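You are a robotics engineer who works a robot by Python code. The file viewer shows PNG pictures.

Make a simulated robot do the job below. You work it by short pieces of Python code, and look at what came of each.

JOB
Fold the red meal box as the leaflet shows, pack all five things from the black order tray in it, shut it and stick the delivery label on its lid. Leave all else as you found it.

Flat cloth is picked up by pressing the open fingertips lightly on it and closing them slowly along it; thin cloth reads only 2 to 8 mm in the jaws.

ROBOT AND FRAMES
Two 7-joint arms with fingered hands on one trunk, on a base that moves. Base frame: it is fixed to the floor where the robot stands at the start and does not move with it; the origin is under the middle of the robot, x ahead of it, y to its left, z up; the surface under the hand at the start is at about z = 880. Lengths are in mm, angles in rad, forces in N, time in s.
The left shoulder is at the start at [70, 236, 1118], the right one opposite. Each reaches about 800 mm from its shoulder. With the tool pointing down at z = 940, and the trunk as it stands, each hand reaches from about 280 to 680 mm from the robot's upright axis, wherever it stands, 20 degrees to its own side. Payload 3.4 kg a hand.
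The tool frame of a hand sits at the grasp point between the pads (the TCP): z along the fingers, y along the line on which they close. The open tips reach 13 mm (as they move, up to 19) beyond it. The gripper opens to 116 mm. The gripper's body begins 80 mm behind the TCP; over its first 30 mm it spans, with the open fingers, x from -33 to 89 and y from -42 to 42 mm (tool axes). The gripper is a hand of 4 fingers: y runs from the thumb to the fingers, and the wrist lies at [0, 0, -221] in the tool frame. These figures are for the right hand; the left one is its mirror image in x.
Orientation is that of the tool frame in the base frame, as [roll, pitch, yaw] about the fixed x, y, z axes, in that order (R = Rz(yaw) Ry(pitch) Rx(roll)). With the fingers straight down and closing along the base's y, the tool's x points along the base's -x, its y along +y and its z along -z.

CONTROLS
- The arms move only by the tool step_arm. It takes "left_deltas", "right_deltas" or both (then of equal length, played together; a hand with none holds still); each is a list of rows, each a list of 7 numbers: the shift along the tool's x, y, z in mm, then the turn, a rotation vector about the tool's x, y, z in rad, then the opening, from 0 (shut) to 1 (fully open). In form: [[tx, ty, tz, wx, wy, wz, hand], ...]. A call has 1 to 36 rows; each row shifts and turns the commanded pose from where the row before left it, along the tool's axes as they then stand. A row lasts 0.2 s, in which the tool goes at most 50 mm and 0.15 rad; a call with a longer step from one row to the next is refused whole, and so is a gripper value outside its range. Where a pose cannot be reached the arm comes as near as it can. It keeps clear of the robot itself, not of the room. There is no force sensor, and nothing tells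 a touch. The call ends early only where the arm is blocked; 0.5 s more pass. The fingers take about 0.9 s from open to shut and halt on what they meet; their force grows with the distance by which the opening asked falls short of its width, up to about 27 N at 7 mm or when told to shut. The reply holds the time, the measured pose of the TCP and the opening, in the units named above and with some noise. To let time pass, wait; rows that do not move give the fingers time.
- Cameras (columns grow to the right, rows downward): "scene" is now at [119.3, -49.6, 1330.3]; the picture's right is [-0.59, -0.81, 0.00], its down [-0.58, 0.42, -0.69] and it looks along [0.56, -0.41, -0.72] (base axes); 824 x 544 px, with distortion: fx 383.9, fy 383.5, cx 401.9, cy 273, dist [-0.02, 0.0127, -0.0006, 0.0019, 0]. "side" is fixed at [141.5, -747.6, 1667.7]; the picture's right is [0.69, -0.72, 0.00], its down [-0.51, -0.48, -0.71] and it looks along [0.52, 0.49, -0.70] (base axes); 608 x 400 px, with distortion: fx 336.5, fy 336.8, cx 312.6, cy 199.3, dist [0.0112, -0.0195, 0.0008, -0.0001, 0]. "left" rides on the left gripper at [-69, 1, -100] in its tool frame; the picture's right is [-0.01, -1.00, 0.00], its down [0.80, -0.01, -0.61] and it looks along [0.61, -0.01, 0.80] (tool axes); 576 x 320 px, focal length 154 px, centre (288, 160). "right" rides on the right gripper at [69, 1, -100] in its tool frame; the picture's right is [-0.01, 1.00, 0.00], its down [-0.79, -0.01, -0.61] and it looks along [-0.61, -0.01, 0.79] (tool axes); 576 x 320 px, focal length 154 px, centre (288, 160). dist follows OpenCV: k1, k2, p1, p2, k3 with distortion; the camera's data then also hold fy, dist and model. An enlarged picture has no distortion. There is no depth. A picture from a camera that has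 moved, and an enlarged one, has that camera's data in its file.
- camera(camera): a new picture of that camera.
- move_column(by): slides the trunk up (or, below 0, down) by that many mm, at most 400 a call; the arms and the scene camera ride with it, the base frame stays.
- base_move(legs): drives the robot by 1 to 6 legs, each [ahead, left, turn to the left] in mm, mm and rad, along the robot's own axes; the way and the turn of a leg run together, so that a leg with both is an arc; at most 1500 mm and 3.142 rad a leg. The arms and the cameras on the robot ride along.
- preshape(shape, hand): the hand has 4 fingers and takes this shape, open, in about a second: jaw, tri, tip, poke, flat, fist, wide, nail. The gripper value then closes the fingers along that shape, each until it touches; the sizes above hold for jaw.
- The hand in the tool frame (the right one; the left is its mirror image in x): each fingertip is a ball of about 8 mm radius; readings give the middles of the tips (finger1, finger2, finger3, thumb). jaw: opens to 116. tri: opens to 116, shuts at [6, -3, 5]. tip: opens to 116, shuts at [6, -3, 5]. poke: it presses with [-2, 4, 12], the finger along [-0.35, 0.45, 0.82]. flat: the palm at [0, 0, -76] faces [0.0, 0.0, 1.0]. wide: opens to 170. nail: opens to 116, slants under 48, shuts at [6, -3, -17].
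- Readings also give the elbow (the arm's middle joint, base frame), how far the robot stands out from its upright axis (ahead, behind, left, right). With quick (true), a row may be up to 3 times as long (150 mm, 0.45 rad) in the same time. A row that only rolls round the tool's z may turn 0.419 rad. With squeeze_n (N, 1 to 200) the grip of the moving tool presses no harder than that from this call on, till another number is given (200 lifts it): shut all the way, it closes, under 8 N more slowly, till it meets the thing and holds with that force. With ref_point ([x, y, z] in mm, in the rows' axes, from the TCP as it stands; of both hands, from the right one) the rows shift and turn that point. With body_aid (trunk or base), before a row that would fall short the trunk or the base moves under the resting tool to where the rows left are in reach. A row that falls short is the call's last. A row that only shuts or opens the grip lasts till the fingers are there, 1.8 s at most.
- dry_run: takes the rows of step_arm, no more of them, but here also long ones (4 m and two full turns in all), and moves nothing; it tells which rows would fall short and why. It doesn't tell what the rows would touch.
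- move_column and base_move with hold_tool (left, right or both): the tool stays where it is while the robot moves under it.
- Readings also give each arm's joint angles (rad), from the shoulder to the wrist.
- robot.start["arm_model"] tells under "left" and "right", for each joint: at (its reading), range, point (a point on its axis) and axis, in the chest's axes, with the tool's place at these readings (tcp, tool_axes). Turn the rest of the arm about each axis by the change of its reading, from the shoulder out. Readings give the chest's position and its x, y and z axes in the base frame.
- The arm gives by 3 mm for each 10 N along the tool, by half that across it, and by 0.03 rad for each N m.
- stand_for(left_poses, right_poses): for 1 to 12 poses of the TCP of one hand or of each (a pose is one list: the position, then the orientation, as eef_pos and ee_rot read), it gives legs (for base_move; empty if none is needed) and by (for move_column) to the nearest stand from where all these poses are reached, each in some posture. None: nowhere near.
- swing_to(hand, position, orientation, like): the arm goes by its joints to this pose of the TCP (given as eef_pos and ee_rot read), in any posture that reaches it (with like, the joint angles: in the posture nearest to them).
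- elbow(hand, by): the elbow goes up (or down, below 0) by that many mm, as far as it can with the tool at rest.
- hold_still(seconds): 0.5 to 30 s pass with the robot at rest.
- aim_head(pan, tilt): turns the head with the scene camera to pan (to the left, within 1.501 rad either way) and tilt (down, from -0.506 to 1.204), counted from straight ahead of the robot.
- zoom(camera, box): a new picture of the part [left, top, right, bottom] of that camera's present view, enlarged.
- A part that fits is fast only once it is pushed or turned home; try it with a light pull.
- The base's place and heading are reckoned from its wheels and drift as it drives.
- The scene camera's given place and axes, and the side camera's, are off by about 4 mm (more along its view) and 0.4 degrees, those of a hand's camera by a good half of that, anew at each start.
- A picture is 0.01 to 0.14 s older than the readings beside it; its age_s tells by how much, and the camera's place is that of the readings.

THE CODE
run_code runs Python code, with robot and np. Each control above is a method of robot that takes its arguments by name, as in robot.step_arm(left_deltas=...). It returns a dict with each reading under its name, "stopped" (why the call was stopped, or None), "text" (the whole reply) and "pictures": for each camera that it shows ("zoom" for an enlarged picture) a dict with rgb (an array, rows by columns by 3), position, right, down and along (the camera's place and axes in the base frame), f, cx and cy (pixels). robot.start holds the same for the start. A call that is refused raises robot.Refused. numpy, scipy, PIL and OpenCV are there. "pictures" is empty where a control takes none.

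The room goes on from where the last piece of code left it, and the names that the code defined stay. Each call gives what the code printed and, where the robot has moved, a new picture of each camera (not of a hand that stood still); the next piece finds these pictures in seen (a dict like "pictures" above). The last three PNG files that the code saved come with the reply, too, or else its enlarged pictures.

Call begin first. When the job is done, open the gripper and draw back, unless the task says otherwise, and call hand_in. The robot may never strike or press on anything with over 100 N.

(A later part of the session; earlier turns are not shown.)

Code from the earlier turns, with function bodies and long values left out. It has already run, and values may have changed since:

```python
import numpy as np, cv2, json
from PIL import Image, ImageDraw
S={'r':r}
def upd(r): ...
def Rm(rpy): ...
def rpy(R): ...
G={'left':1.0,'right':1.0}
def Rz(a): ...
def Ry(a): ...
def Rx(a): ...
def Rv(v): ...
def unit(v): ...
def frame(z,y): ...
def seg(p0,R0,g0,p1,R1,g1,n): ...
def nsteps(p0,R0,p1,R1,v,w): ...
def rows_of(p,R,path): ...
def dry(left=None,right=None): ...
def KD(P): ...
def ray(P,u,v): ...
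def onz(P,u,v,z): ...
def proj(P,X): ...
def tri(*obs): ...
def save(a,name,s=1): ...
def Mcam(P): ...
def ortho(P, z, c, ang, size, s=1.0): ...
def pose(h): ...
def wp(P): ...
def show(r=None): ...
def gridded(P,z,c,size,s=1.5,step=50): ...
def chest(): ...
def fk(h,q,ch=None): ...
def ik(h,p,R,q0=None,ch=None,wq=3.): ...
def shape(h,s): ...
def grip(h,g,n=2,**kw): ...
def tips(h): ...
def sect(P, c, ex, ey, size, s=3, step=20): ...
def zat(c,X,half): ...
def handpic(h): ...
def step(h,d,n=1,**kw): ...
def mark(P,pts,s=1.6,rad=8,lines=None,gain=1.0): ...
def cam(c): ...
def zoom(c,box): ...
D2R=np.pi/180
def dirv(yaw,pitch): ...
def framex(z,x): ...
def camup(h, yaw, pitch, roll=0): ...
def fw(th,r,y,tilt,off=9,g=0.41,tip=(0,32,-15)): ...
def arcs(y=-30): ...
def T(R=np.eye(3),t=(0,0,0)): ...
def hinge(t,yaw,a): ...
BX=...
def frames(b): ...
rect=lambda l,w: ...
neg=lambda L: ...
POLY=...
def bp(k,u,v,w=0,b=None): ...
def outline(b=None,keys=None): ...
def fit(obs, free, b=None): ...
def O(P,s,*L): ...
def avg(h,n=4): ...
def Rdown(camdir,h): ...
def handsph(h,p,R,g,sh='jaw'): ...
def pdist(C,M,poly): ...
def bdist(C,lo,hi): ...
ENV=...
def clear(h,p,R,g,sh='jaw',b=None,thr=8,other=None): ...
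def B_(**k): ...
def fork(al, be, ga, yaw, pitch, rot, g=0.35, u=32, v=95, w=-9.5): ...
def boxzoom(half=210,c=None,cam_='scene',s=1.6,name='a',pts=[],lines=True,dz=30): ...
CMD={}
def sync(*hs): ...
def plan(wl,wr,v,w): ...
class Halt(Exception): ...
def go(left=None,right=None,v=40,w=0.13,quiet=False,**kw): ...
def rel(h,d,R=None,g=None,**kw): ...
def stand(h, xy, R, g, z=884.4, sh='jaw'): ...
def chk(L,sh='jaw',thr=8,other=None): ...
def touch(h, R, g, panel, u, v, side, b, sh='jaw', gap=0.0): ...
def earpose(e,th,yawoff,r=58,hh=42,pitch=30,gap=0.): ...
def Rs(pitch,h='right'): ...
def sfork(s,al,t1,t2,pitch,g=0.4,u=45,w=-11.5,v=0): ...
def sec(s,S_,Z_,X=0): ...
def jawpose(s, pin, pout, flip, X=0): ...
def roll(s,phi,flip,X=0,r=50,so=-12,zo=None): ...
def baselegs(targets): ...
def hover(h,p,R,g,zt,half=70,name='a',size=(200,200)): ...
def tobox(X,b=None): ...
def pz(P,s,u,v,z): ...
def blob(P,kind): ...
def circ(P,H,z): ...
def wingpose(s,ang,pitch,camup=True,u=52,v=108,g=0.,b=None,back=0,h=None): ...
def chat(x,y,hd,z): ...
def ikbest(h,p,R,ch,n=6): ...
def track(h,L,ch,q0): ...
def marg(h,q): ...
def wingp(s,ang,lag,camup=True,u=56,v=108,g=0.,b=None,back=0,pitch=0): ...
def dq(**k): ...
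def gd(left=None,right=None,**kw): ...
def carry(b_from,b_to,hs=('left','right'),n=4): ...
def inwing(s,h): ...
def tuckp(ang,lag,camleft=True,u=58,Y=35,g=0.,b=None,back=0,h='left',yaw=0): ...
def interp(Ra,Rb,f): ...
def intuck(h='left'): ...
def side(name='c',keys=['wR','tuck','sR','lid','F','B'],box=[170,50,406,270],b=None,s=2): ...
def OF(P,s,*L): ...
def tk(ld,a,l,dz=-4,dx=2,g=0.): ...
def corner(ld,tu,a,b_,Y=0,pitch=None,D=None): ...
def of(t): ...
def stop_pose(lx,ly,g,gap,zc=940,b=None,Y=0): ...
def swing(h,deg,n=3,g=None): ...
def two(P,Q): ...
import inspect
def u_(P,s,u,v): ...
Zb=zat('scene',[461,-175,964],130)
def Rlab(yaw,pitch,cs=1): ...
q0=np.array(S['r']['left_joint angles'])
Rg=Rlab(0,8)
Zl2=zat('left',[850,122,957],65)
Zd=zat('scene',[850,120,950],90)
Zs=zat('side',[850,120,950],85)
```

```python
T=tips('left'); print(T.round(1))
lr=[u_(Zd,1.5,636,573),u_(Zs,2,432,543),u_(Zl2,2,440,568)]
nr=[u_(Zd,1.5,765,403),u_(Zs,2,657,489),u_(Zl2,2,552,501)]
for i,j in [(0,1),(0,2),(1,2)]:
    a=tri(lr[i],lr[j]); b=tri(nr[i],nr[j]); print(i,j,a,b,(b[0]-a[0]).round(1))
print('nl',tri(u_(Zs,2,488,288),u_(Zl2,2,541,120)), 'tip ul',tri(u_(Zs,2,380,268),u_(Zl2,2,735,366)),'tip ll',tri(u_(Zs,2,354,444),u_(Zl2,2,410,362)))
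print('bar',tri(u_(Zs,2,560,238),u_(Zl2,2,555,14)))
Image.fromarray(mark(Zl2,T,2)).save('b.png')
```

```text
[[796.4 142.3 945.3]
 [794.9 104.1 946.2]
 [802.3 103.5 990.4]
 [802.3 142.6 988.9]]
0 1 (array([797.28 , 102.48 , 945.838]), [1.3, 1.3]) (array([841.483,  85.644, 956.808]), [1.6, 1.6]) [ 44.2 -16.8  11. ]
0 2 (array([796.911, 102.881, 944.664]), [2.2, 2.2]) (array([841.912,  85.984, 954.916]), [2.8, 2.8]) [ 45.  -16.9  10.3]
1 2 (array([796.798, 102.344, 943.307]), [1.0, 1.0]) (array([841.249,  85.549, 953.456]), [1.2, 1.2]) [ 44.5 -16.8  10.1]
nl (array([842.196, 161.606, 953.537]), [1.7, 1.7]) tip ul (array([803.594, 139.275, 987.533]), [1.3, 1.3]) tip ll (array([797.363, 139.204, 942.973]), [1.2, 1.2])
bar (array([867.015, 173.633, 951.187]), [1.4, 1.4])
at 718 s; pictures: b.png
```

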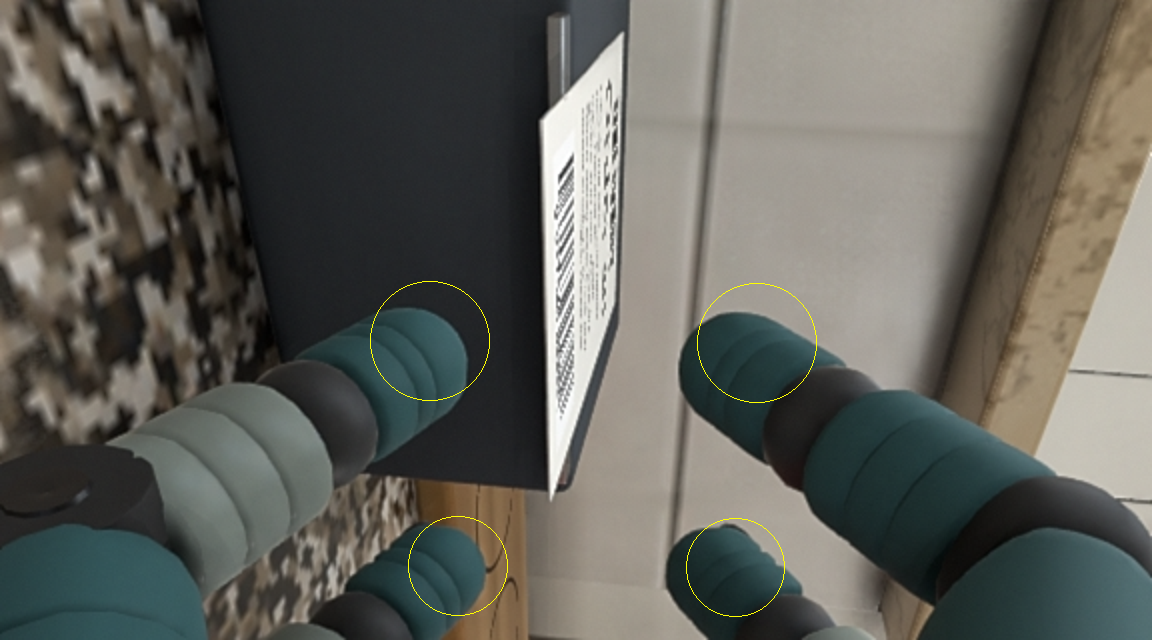

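```python
Rg=Rlab(0,5)
gd(left=[([820,124,956.5],Rg,0.16),([846.5,124,955.8],Rg,0.16)],v=12)
print(tips('left').round(1))
def look3(X=[860,122,957],hl=65):
    global Zl2,Zd,Zs
    Zl2=zat('left',X,hl); Image.fromarray(Zl2['rgb']).resize((1152,Zl2['rgb'].shape[0]*2),Image.BICUBIC).save('b.png')
    Zd=zat('scene',X,100); Image.fromarray(mark(Zd,[],1.5)).save('a.png')
    Zs=zat('side',X,95); Image.fromarray(mark(Zs,[],2)).save('c.png')
look3()
```

```text
left at [847.5 125.5 955. ] err [ 1.   1.5 -0.8] rot 0.002 w 18.9 q [ 0.93  0.51 -0.94  0.9  -0.77 -0.27 -1.37]
[[850.4 144.1 937.7]
 [849.9 107.1 937.7]
 [854.6 106.6 971.5]
 [854.5 143.9 972.5]]
at 720 s; pictures: scene, left, side, b.png, a.png, c.png
```

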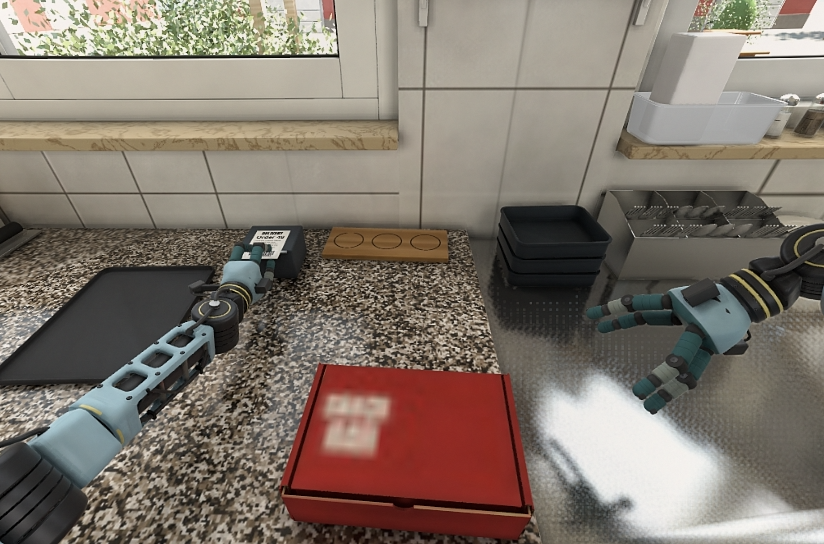

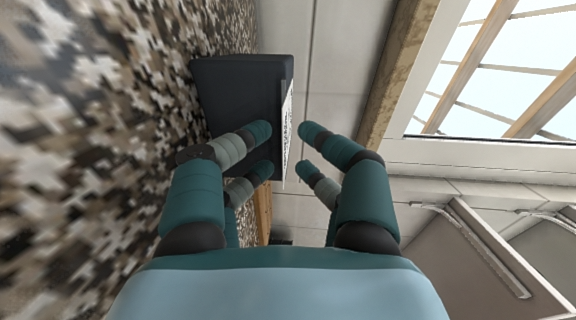

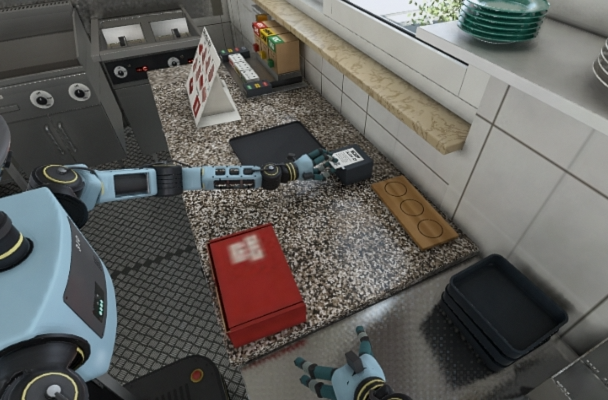

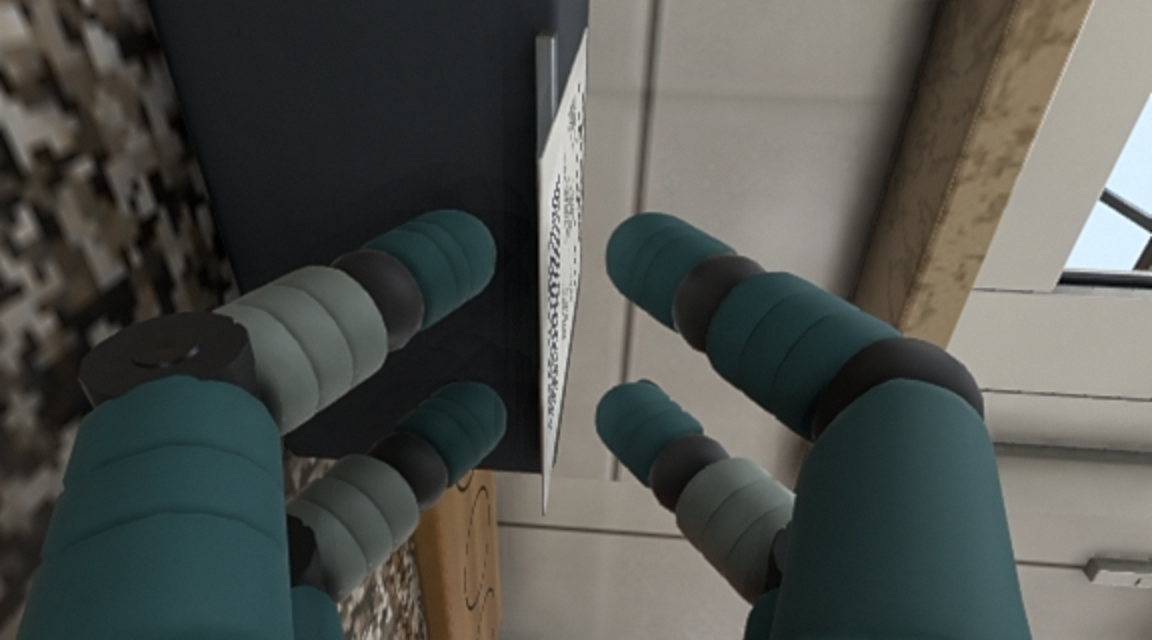

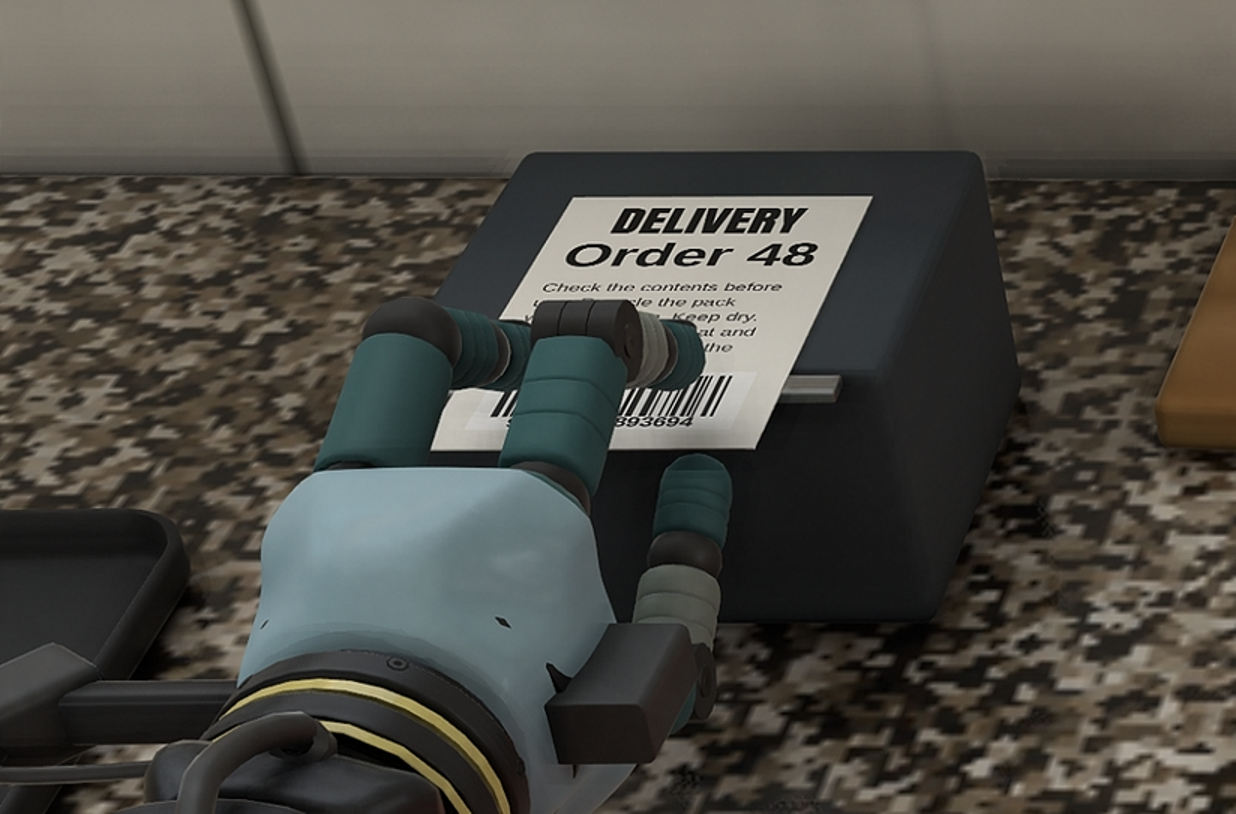

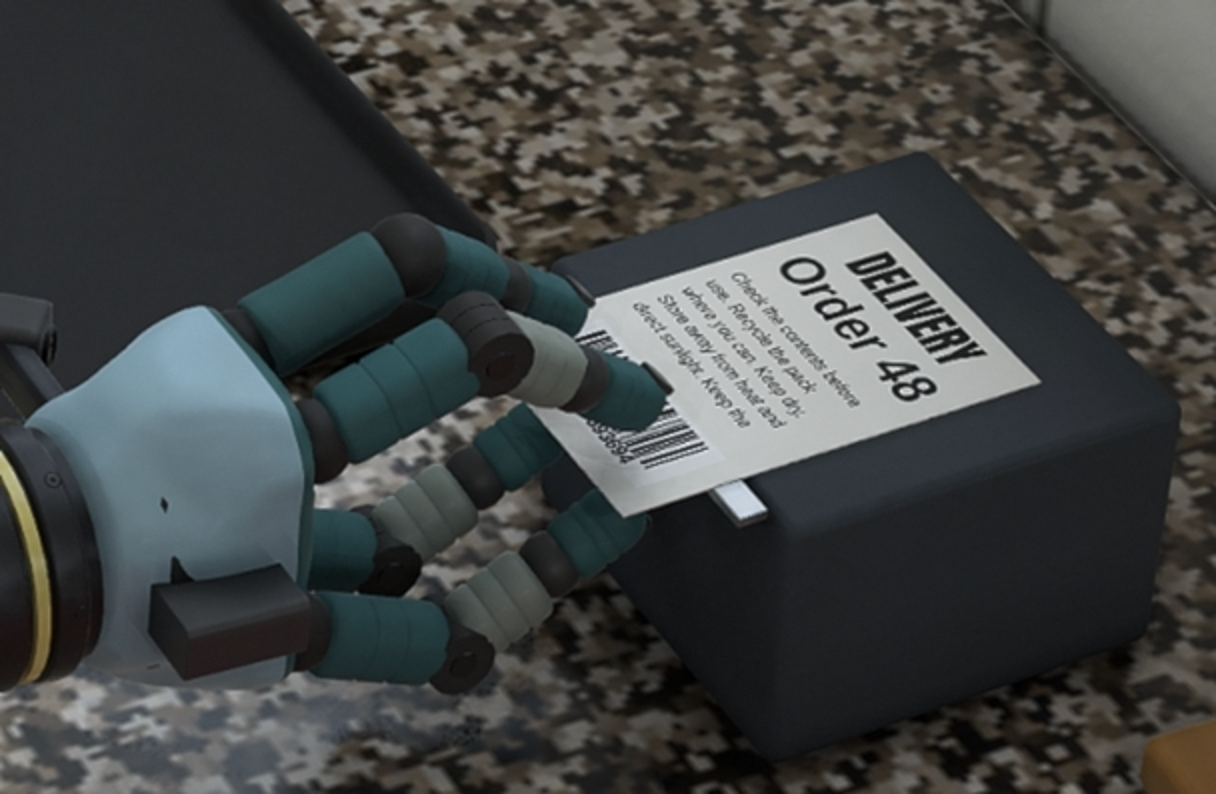

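```python
r=upd(robot.step_arm(left_deltas=[[0,0,0,0,0,0,g] for g in (0.12,0.08,0.04,0.0,0.0,0.0)],squeeze_n=15)); G['left']=0.0
print(r['left_width'],r['left_fingertips'],r['stopped']); print(tips('left').round(1))
look3()
```

```text
0.6 [[-19.3, 5.5, 3.1], [19.1, 6.5, 2.9], [20.0, -4.5, 2.8], [-19.1, -5.7, 2.4]] None
[[849.9 144.7 949.4]
 [849.6 106.3 948.5]
 [850.4 105.4 959.5]
 [850.2 144.5 960.7]]
at 722 s; pictures: scene, left, side, b.png, a.png, c.png
```

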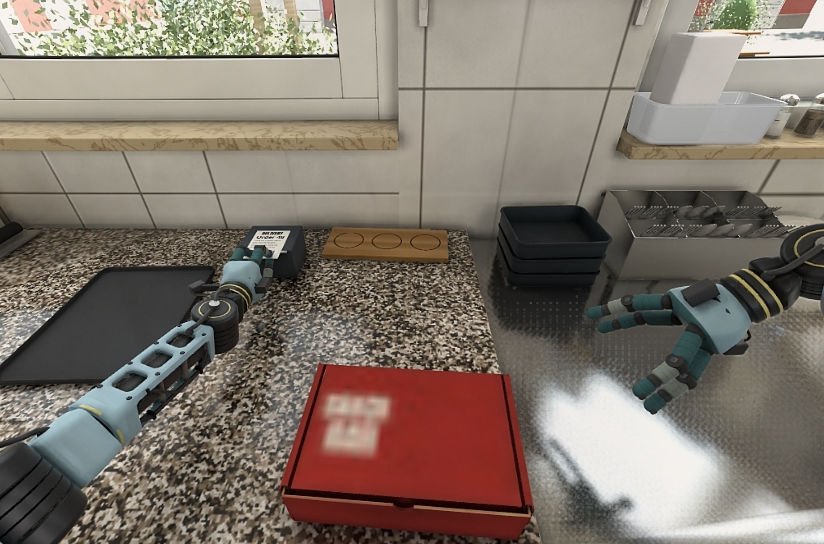

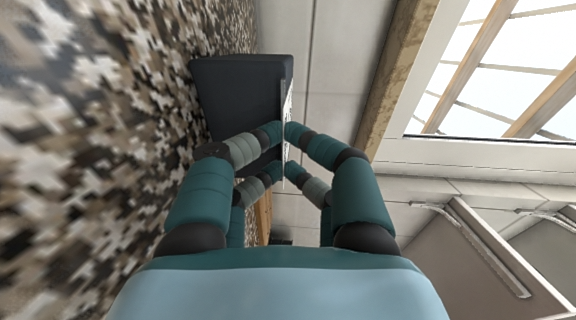

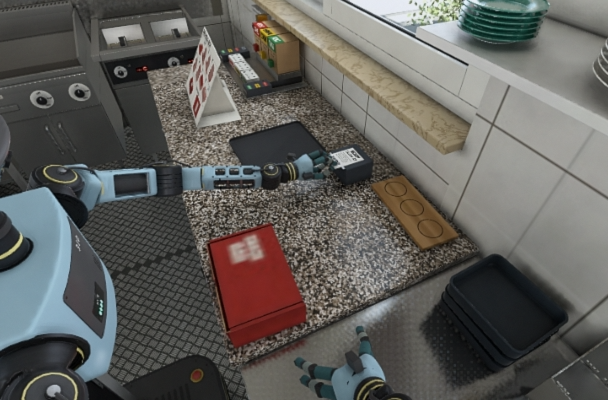

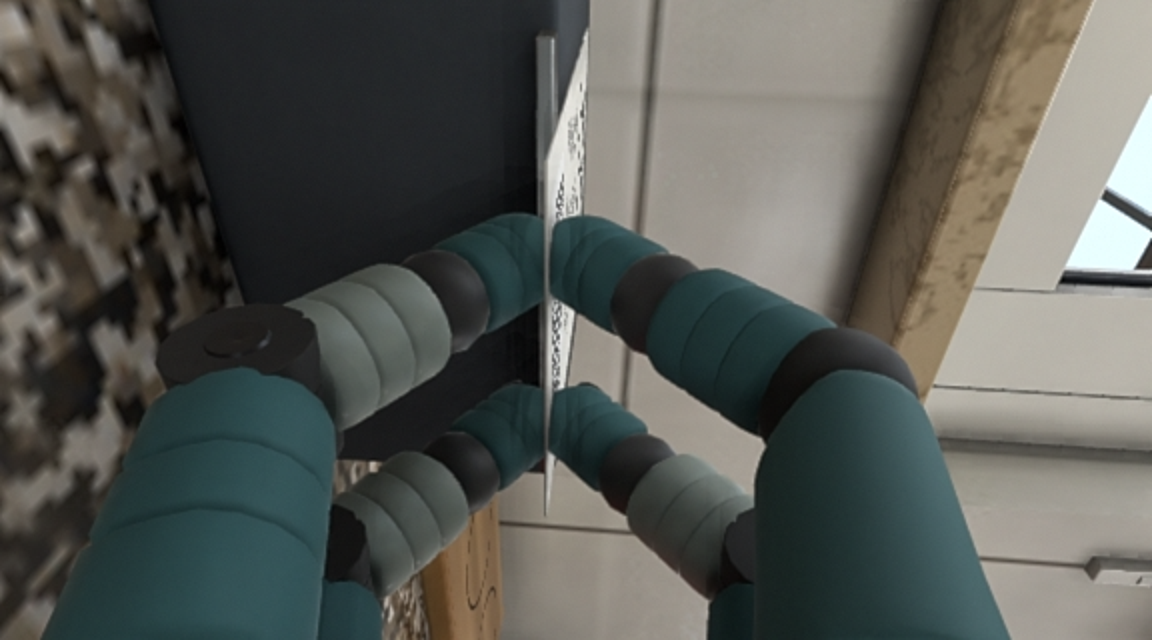

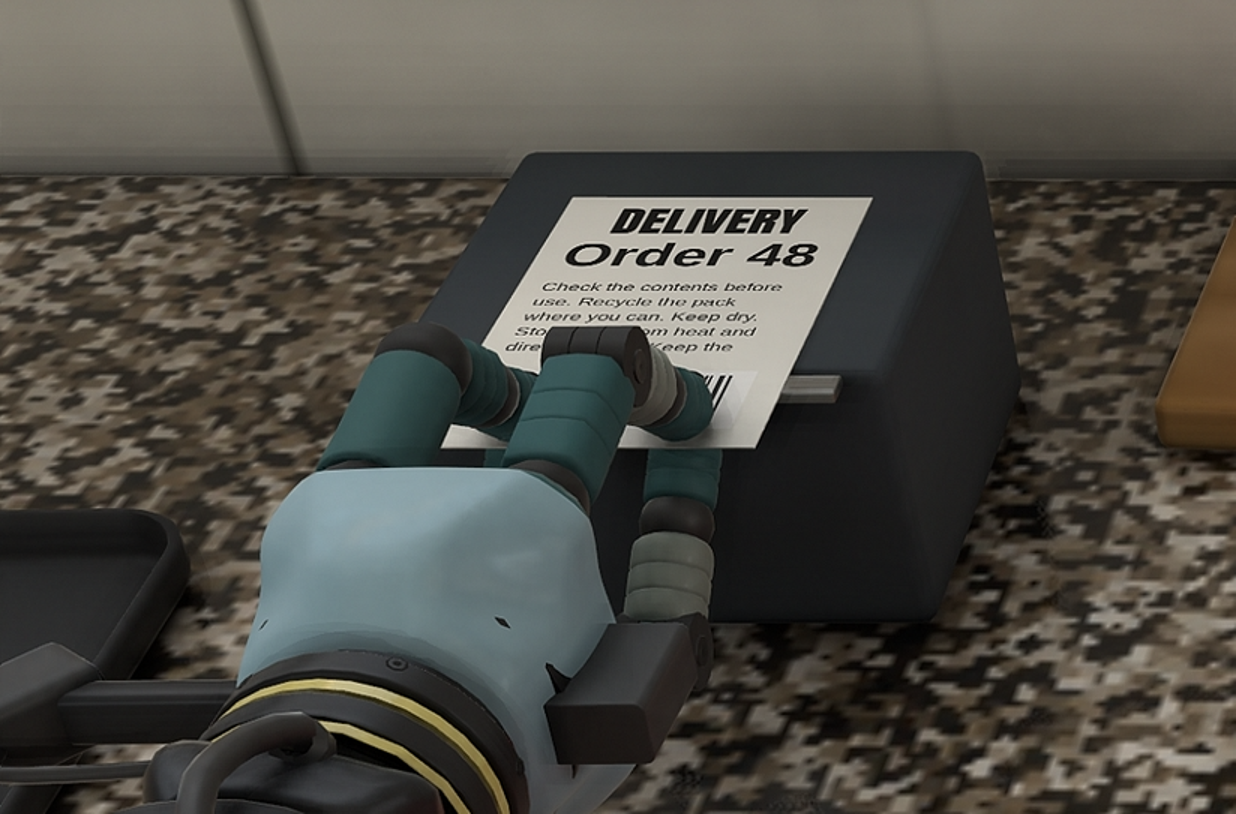

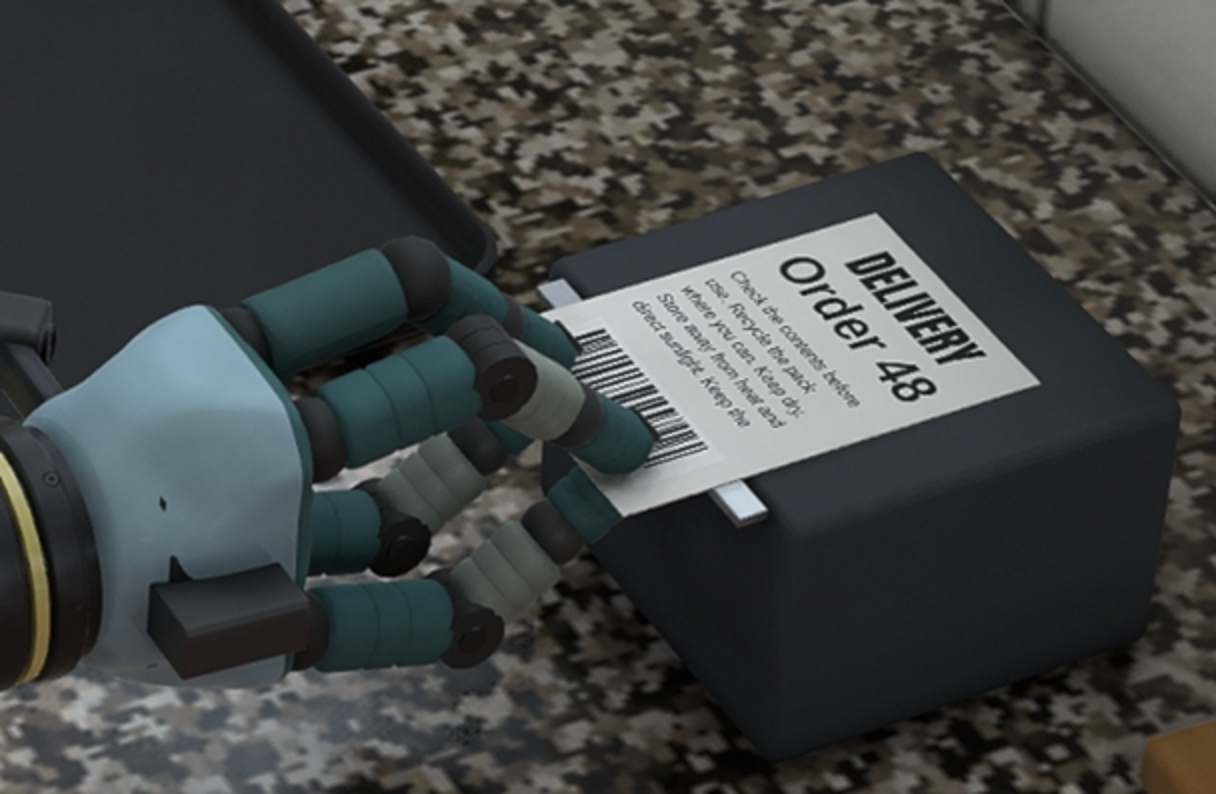

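```python
go(left=(CMD['left'][0]+[0,0,10],None,0.0),v=2)
print(tips('left').round(1))
look3()
```

```text
left at [847.3 122.9 967.2] err [ 0.8 -1.1  1.4] rot 0.002 w 0.6 q [ 0.96  0.53 -0.98  0.94 -0.67 -0.3  -1.42]
[[850.  142.2 961.4]
 [849.6 103.8 960.5]
 [850.5 102.9 971.5]
 [850.3 142.  972.7]]
at 724 s; pictures: scene, left, side, b.png, a.png, c.png
```

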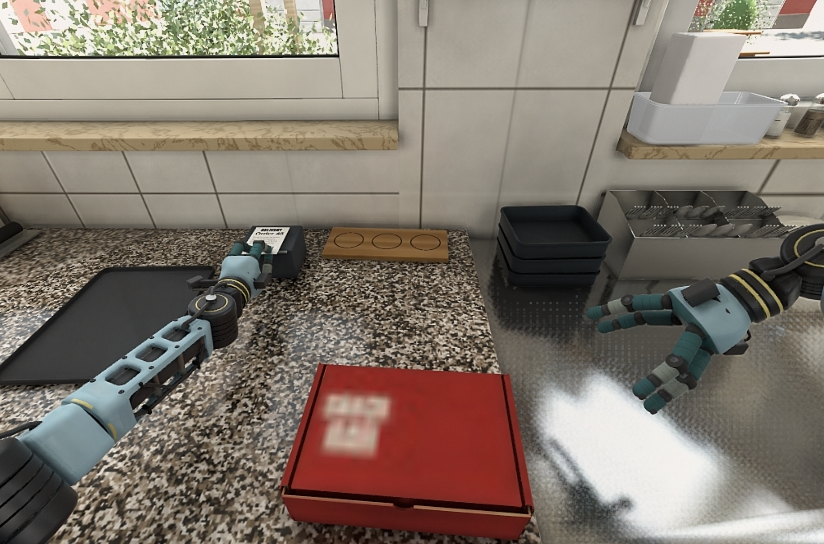

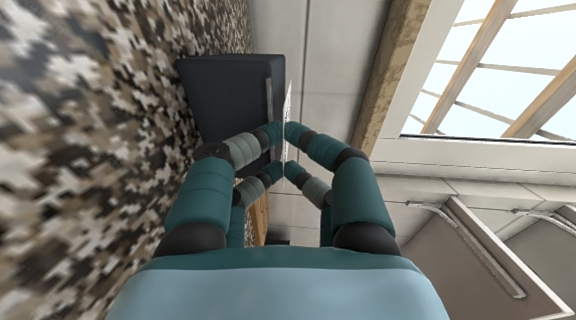

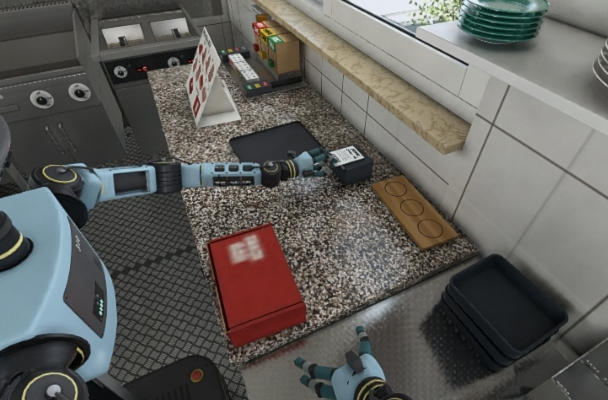

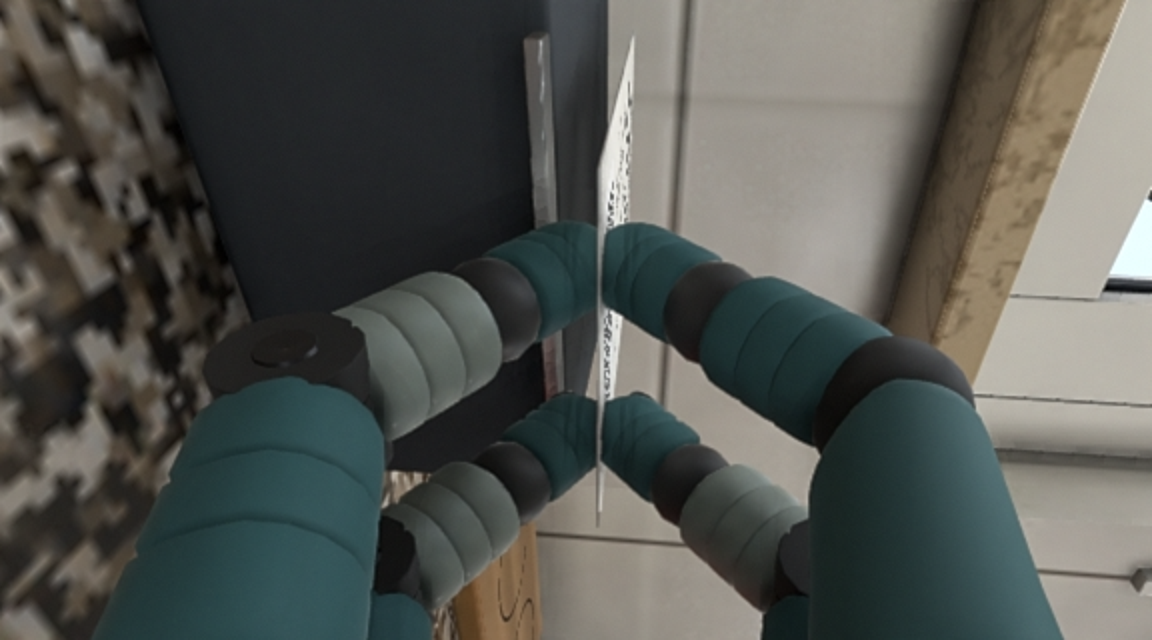

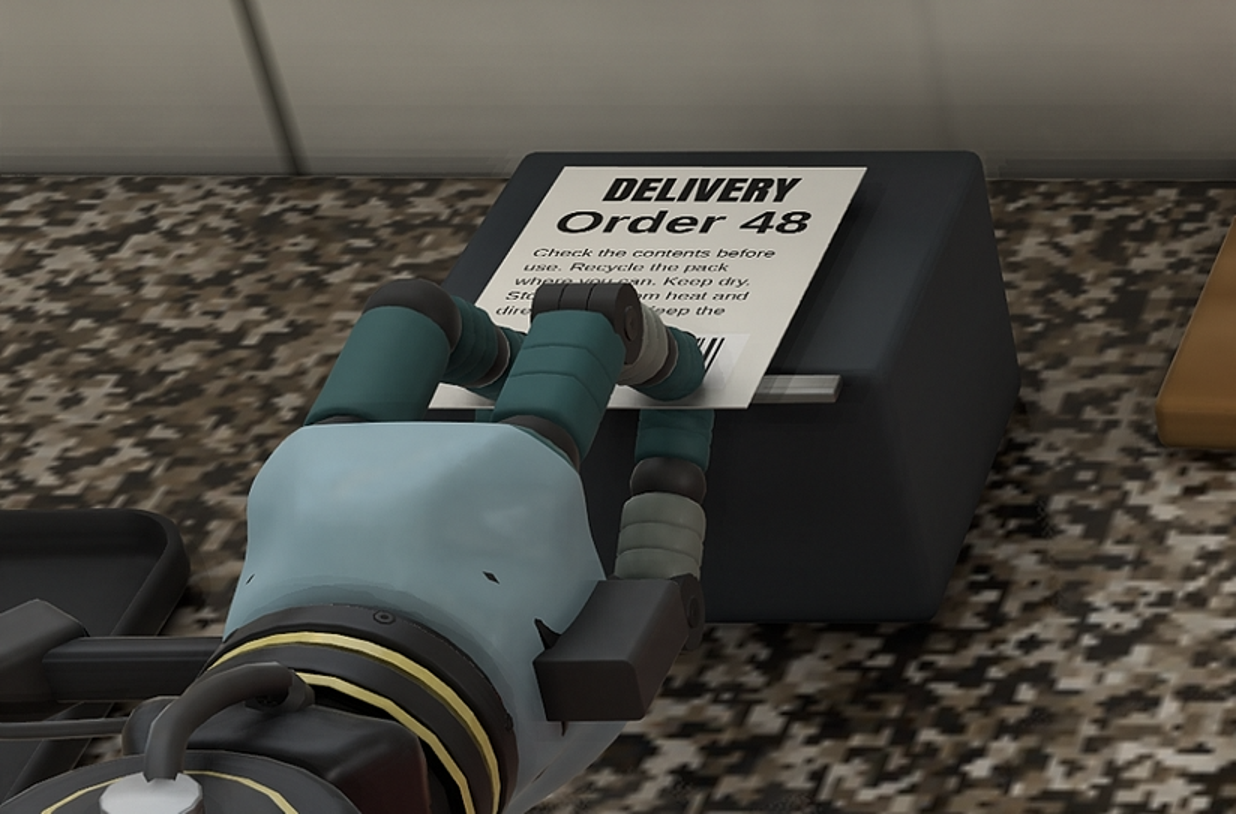

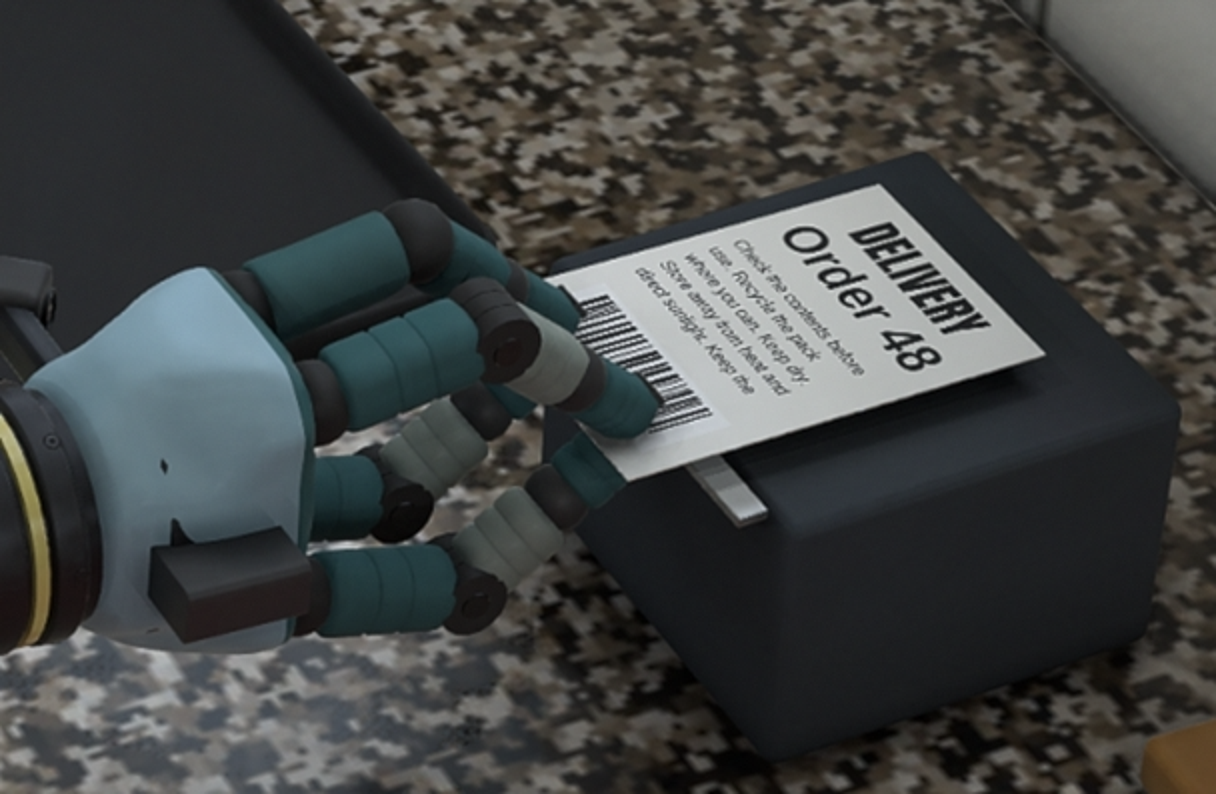

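```python
gd(left=[([830,124,1000],None,0.0),([700,110,1040],Rlab(0,15),0.0)],v=15)
r=upd(robot.move_column(by=75)); sync()
r=upd(robot.base_move(legs=baselegs([(-75,-170)]))); sync(); show()
p,R=pose('left'); look3(p+R[:,2]*45,80)
```

```text
left at [ 698.7  109.7 1041.1] err [-1.3 -0.3  1.1] rot 0.004 w 0.6 q [ 1.08  1.13 -1.21  1.94  0.13 -0.82 -1.8 ]
left [ 582.8  106.  1116.8] z [ 0.97  0.   -0.26] y [-0.26 -0.   -0.97] w 0.1 jaw q [1.089, 1.129, -1.225, 1.939, 0.126, -0.82, -1.798] el [ 130.  298. 1185.]
right [ 417.  -461.  1084.3] z [-0.01  0.76 -0.65] y [-1. -0.  0.] w 115.9 jaw q [0.827, 1.056, -0.557, 1.419, -1.108, 1.656, 0.274] el [ 117. -637. 1165.]
t 730.6 base [ -71.7 -167.4] -0.011 chest [ -69.7 -169.2 1243.9] stopped None
at 731 s; pictures: scene, right, left, side, b.png, a.png, c.png
```

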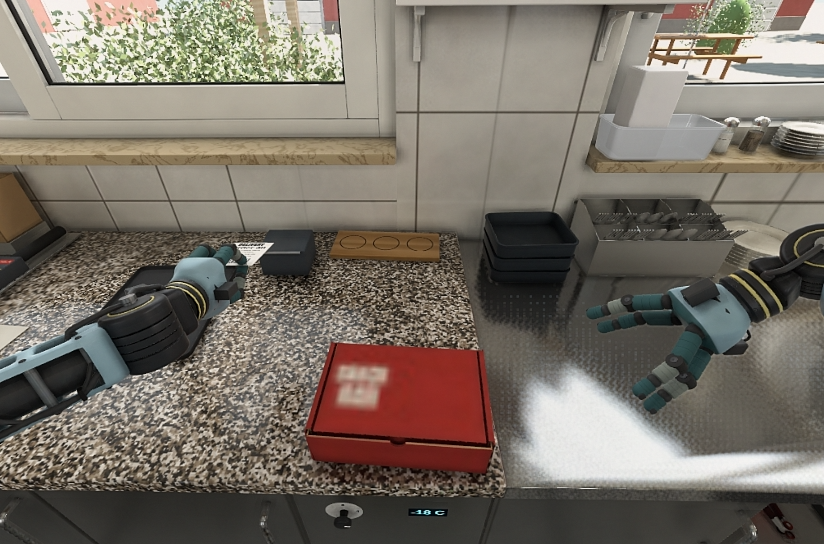

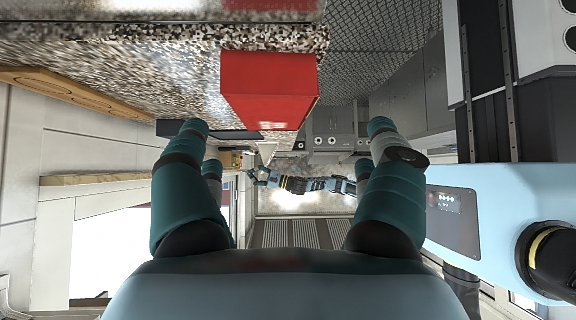

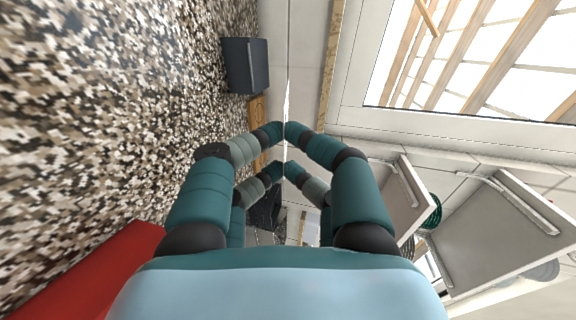

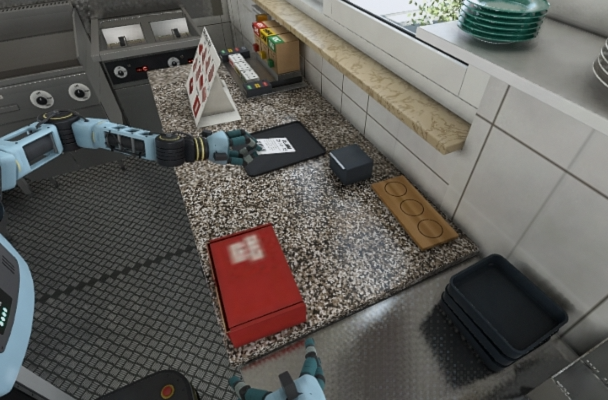

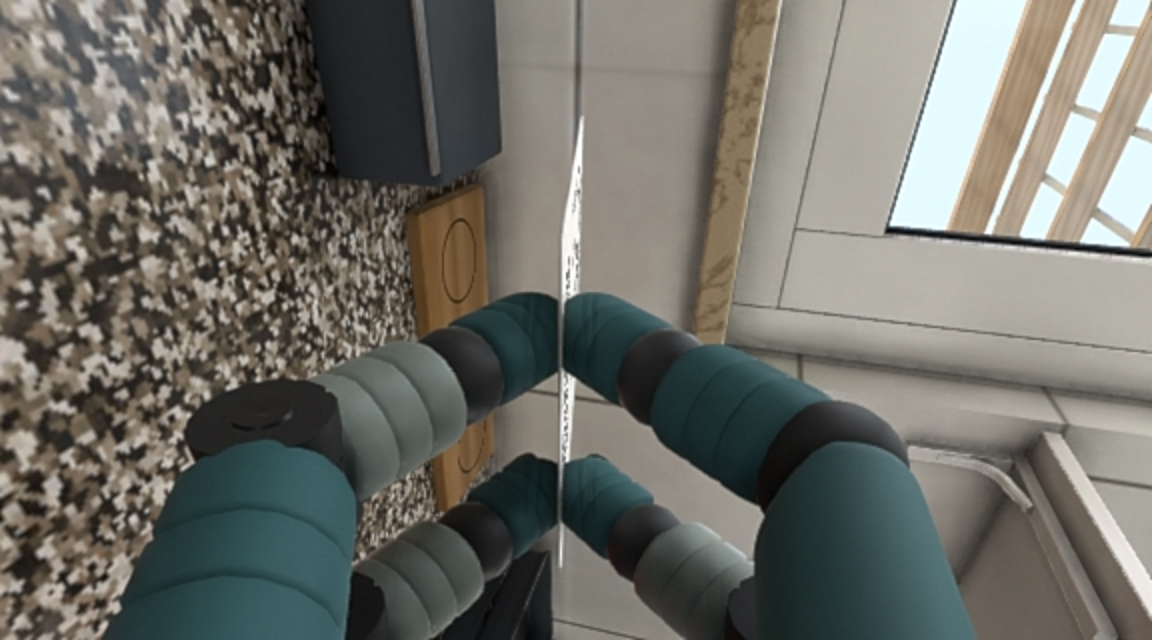

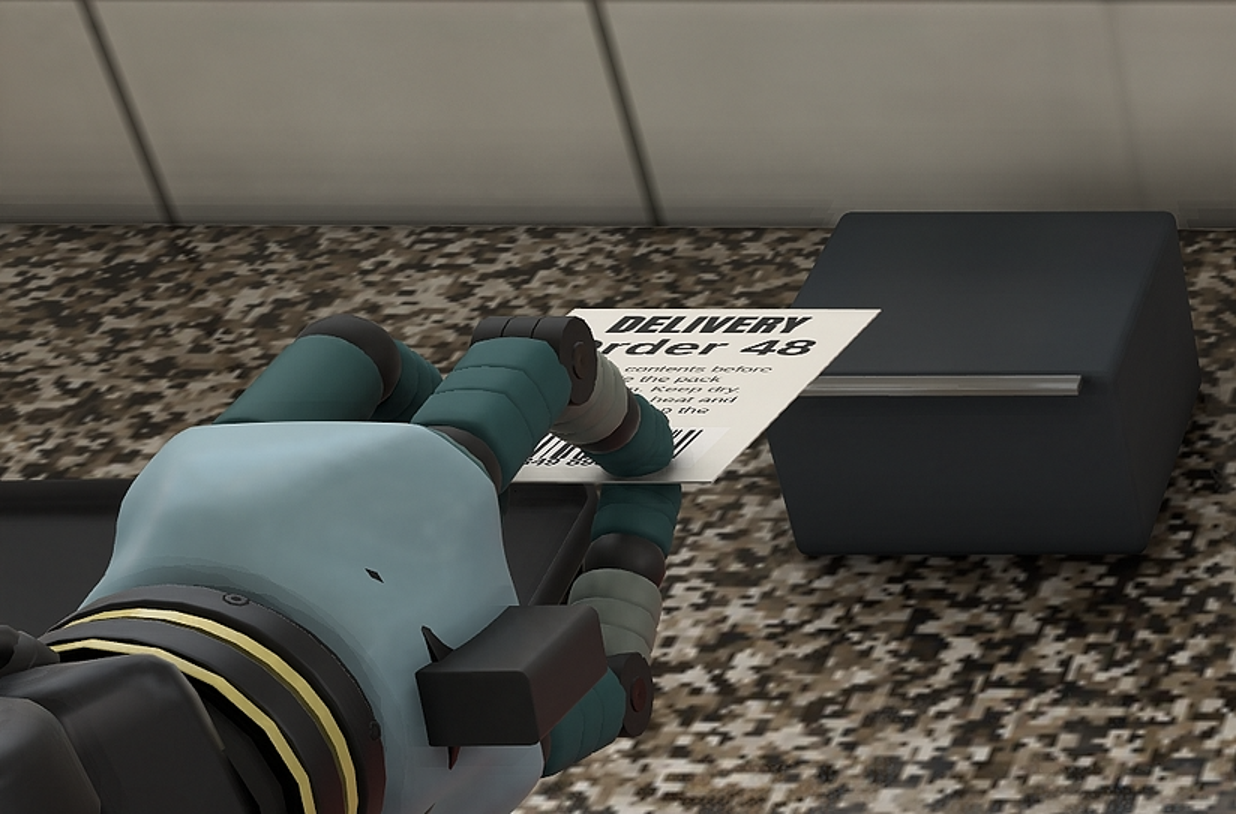

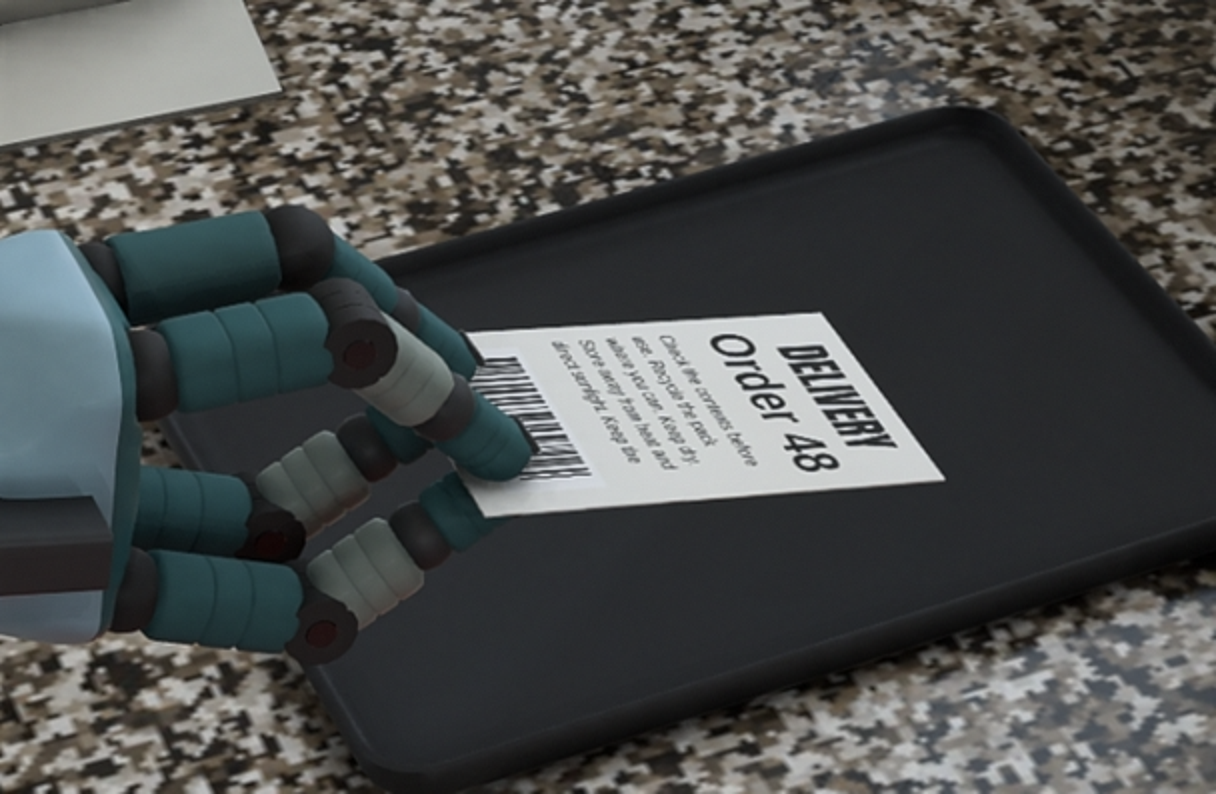

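```python
p,R=pose('left')
for n,(a,b) in dict(fr=((882,310),(945,480)),nr=((713,482),(485,517)),fl=((569,309),(821,312))).items():
    X,e=tri(u_(Zd,1.5,*a),u_(Zs,2,*b)); print(n,X.round(1),e,((X-p)@R).round(1))
X,e=tri(u_(Zd,1.5,569,309),u_(Zl2,2,582,116)); print('fl',((X-p)@R).round(1),e)
gd(right=([448,-452,992],None,None))
Zb=zat('scene',[461,-175,964],130); Image.fromarray(mark(Zb,[],1.5,lines=outline(BX,None))).save('a.png')
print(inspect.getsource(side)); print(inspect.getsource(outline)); print(BX)
print({k:np.array(v).round(0).tolist() for k,v in POLY.items()})
side('b')
```

```text
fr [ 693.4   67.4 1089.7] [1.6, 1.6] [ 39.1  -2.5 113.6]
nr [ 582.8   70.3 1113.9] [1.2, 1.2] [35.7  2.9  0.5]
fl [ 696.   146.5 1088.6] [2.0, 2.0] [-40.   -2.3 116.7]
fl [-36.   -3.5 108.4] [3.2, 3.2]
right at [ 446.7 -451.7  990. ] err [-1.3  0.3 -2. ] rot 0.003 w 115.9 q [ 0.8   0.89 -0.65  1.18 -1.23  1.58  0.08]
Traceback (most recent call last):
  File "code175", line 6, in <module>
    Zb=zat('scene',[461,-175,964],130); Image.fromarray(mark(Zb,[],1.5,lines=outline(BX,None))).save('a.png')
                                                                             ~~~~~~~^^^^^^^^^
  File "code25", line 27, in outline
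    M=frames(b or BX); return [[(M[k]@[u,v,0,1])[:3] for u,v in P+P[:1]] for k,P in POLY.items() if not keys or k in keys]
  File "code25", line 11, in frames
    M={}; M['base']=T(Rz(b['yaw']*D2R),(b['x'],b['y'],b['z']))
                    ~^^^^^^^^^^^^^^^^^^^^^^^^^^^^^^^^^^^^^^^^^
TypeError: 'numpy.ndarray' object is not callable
at 732 s; pictures: scene, right, side, 996_zoom.png
```

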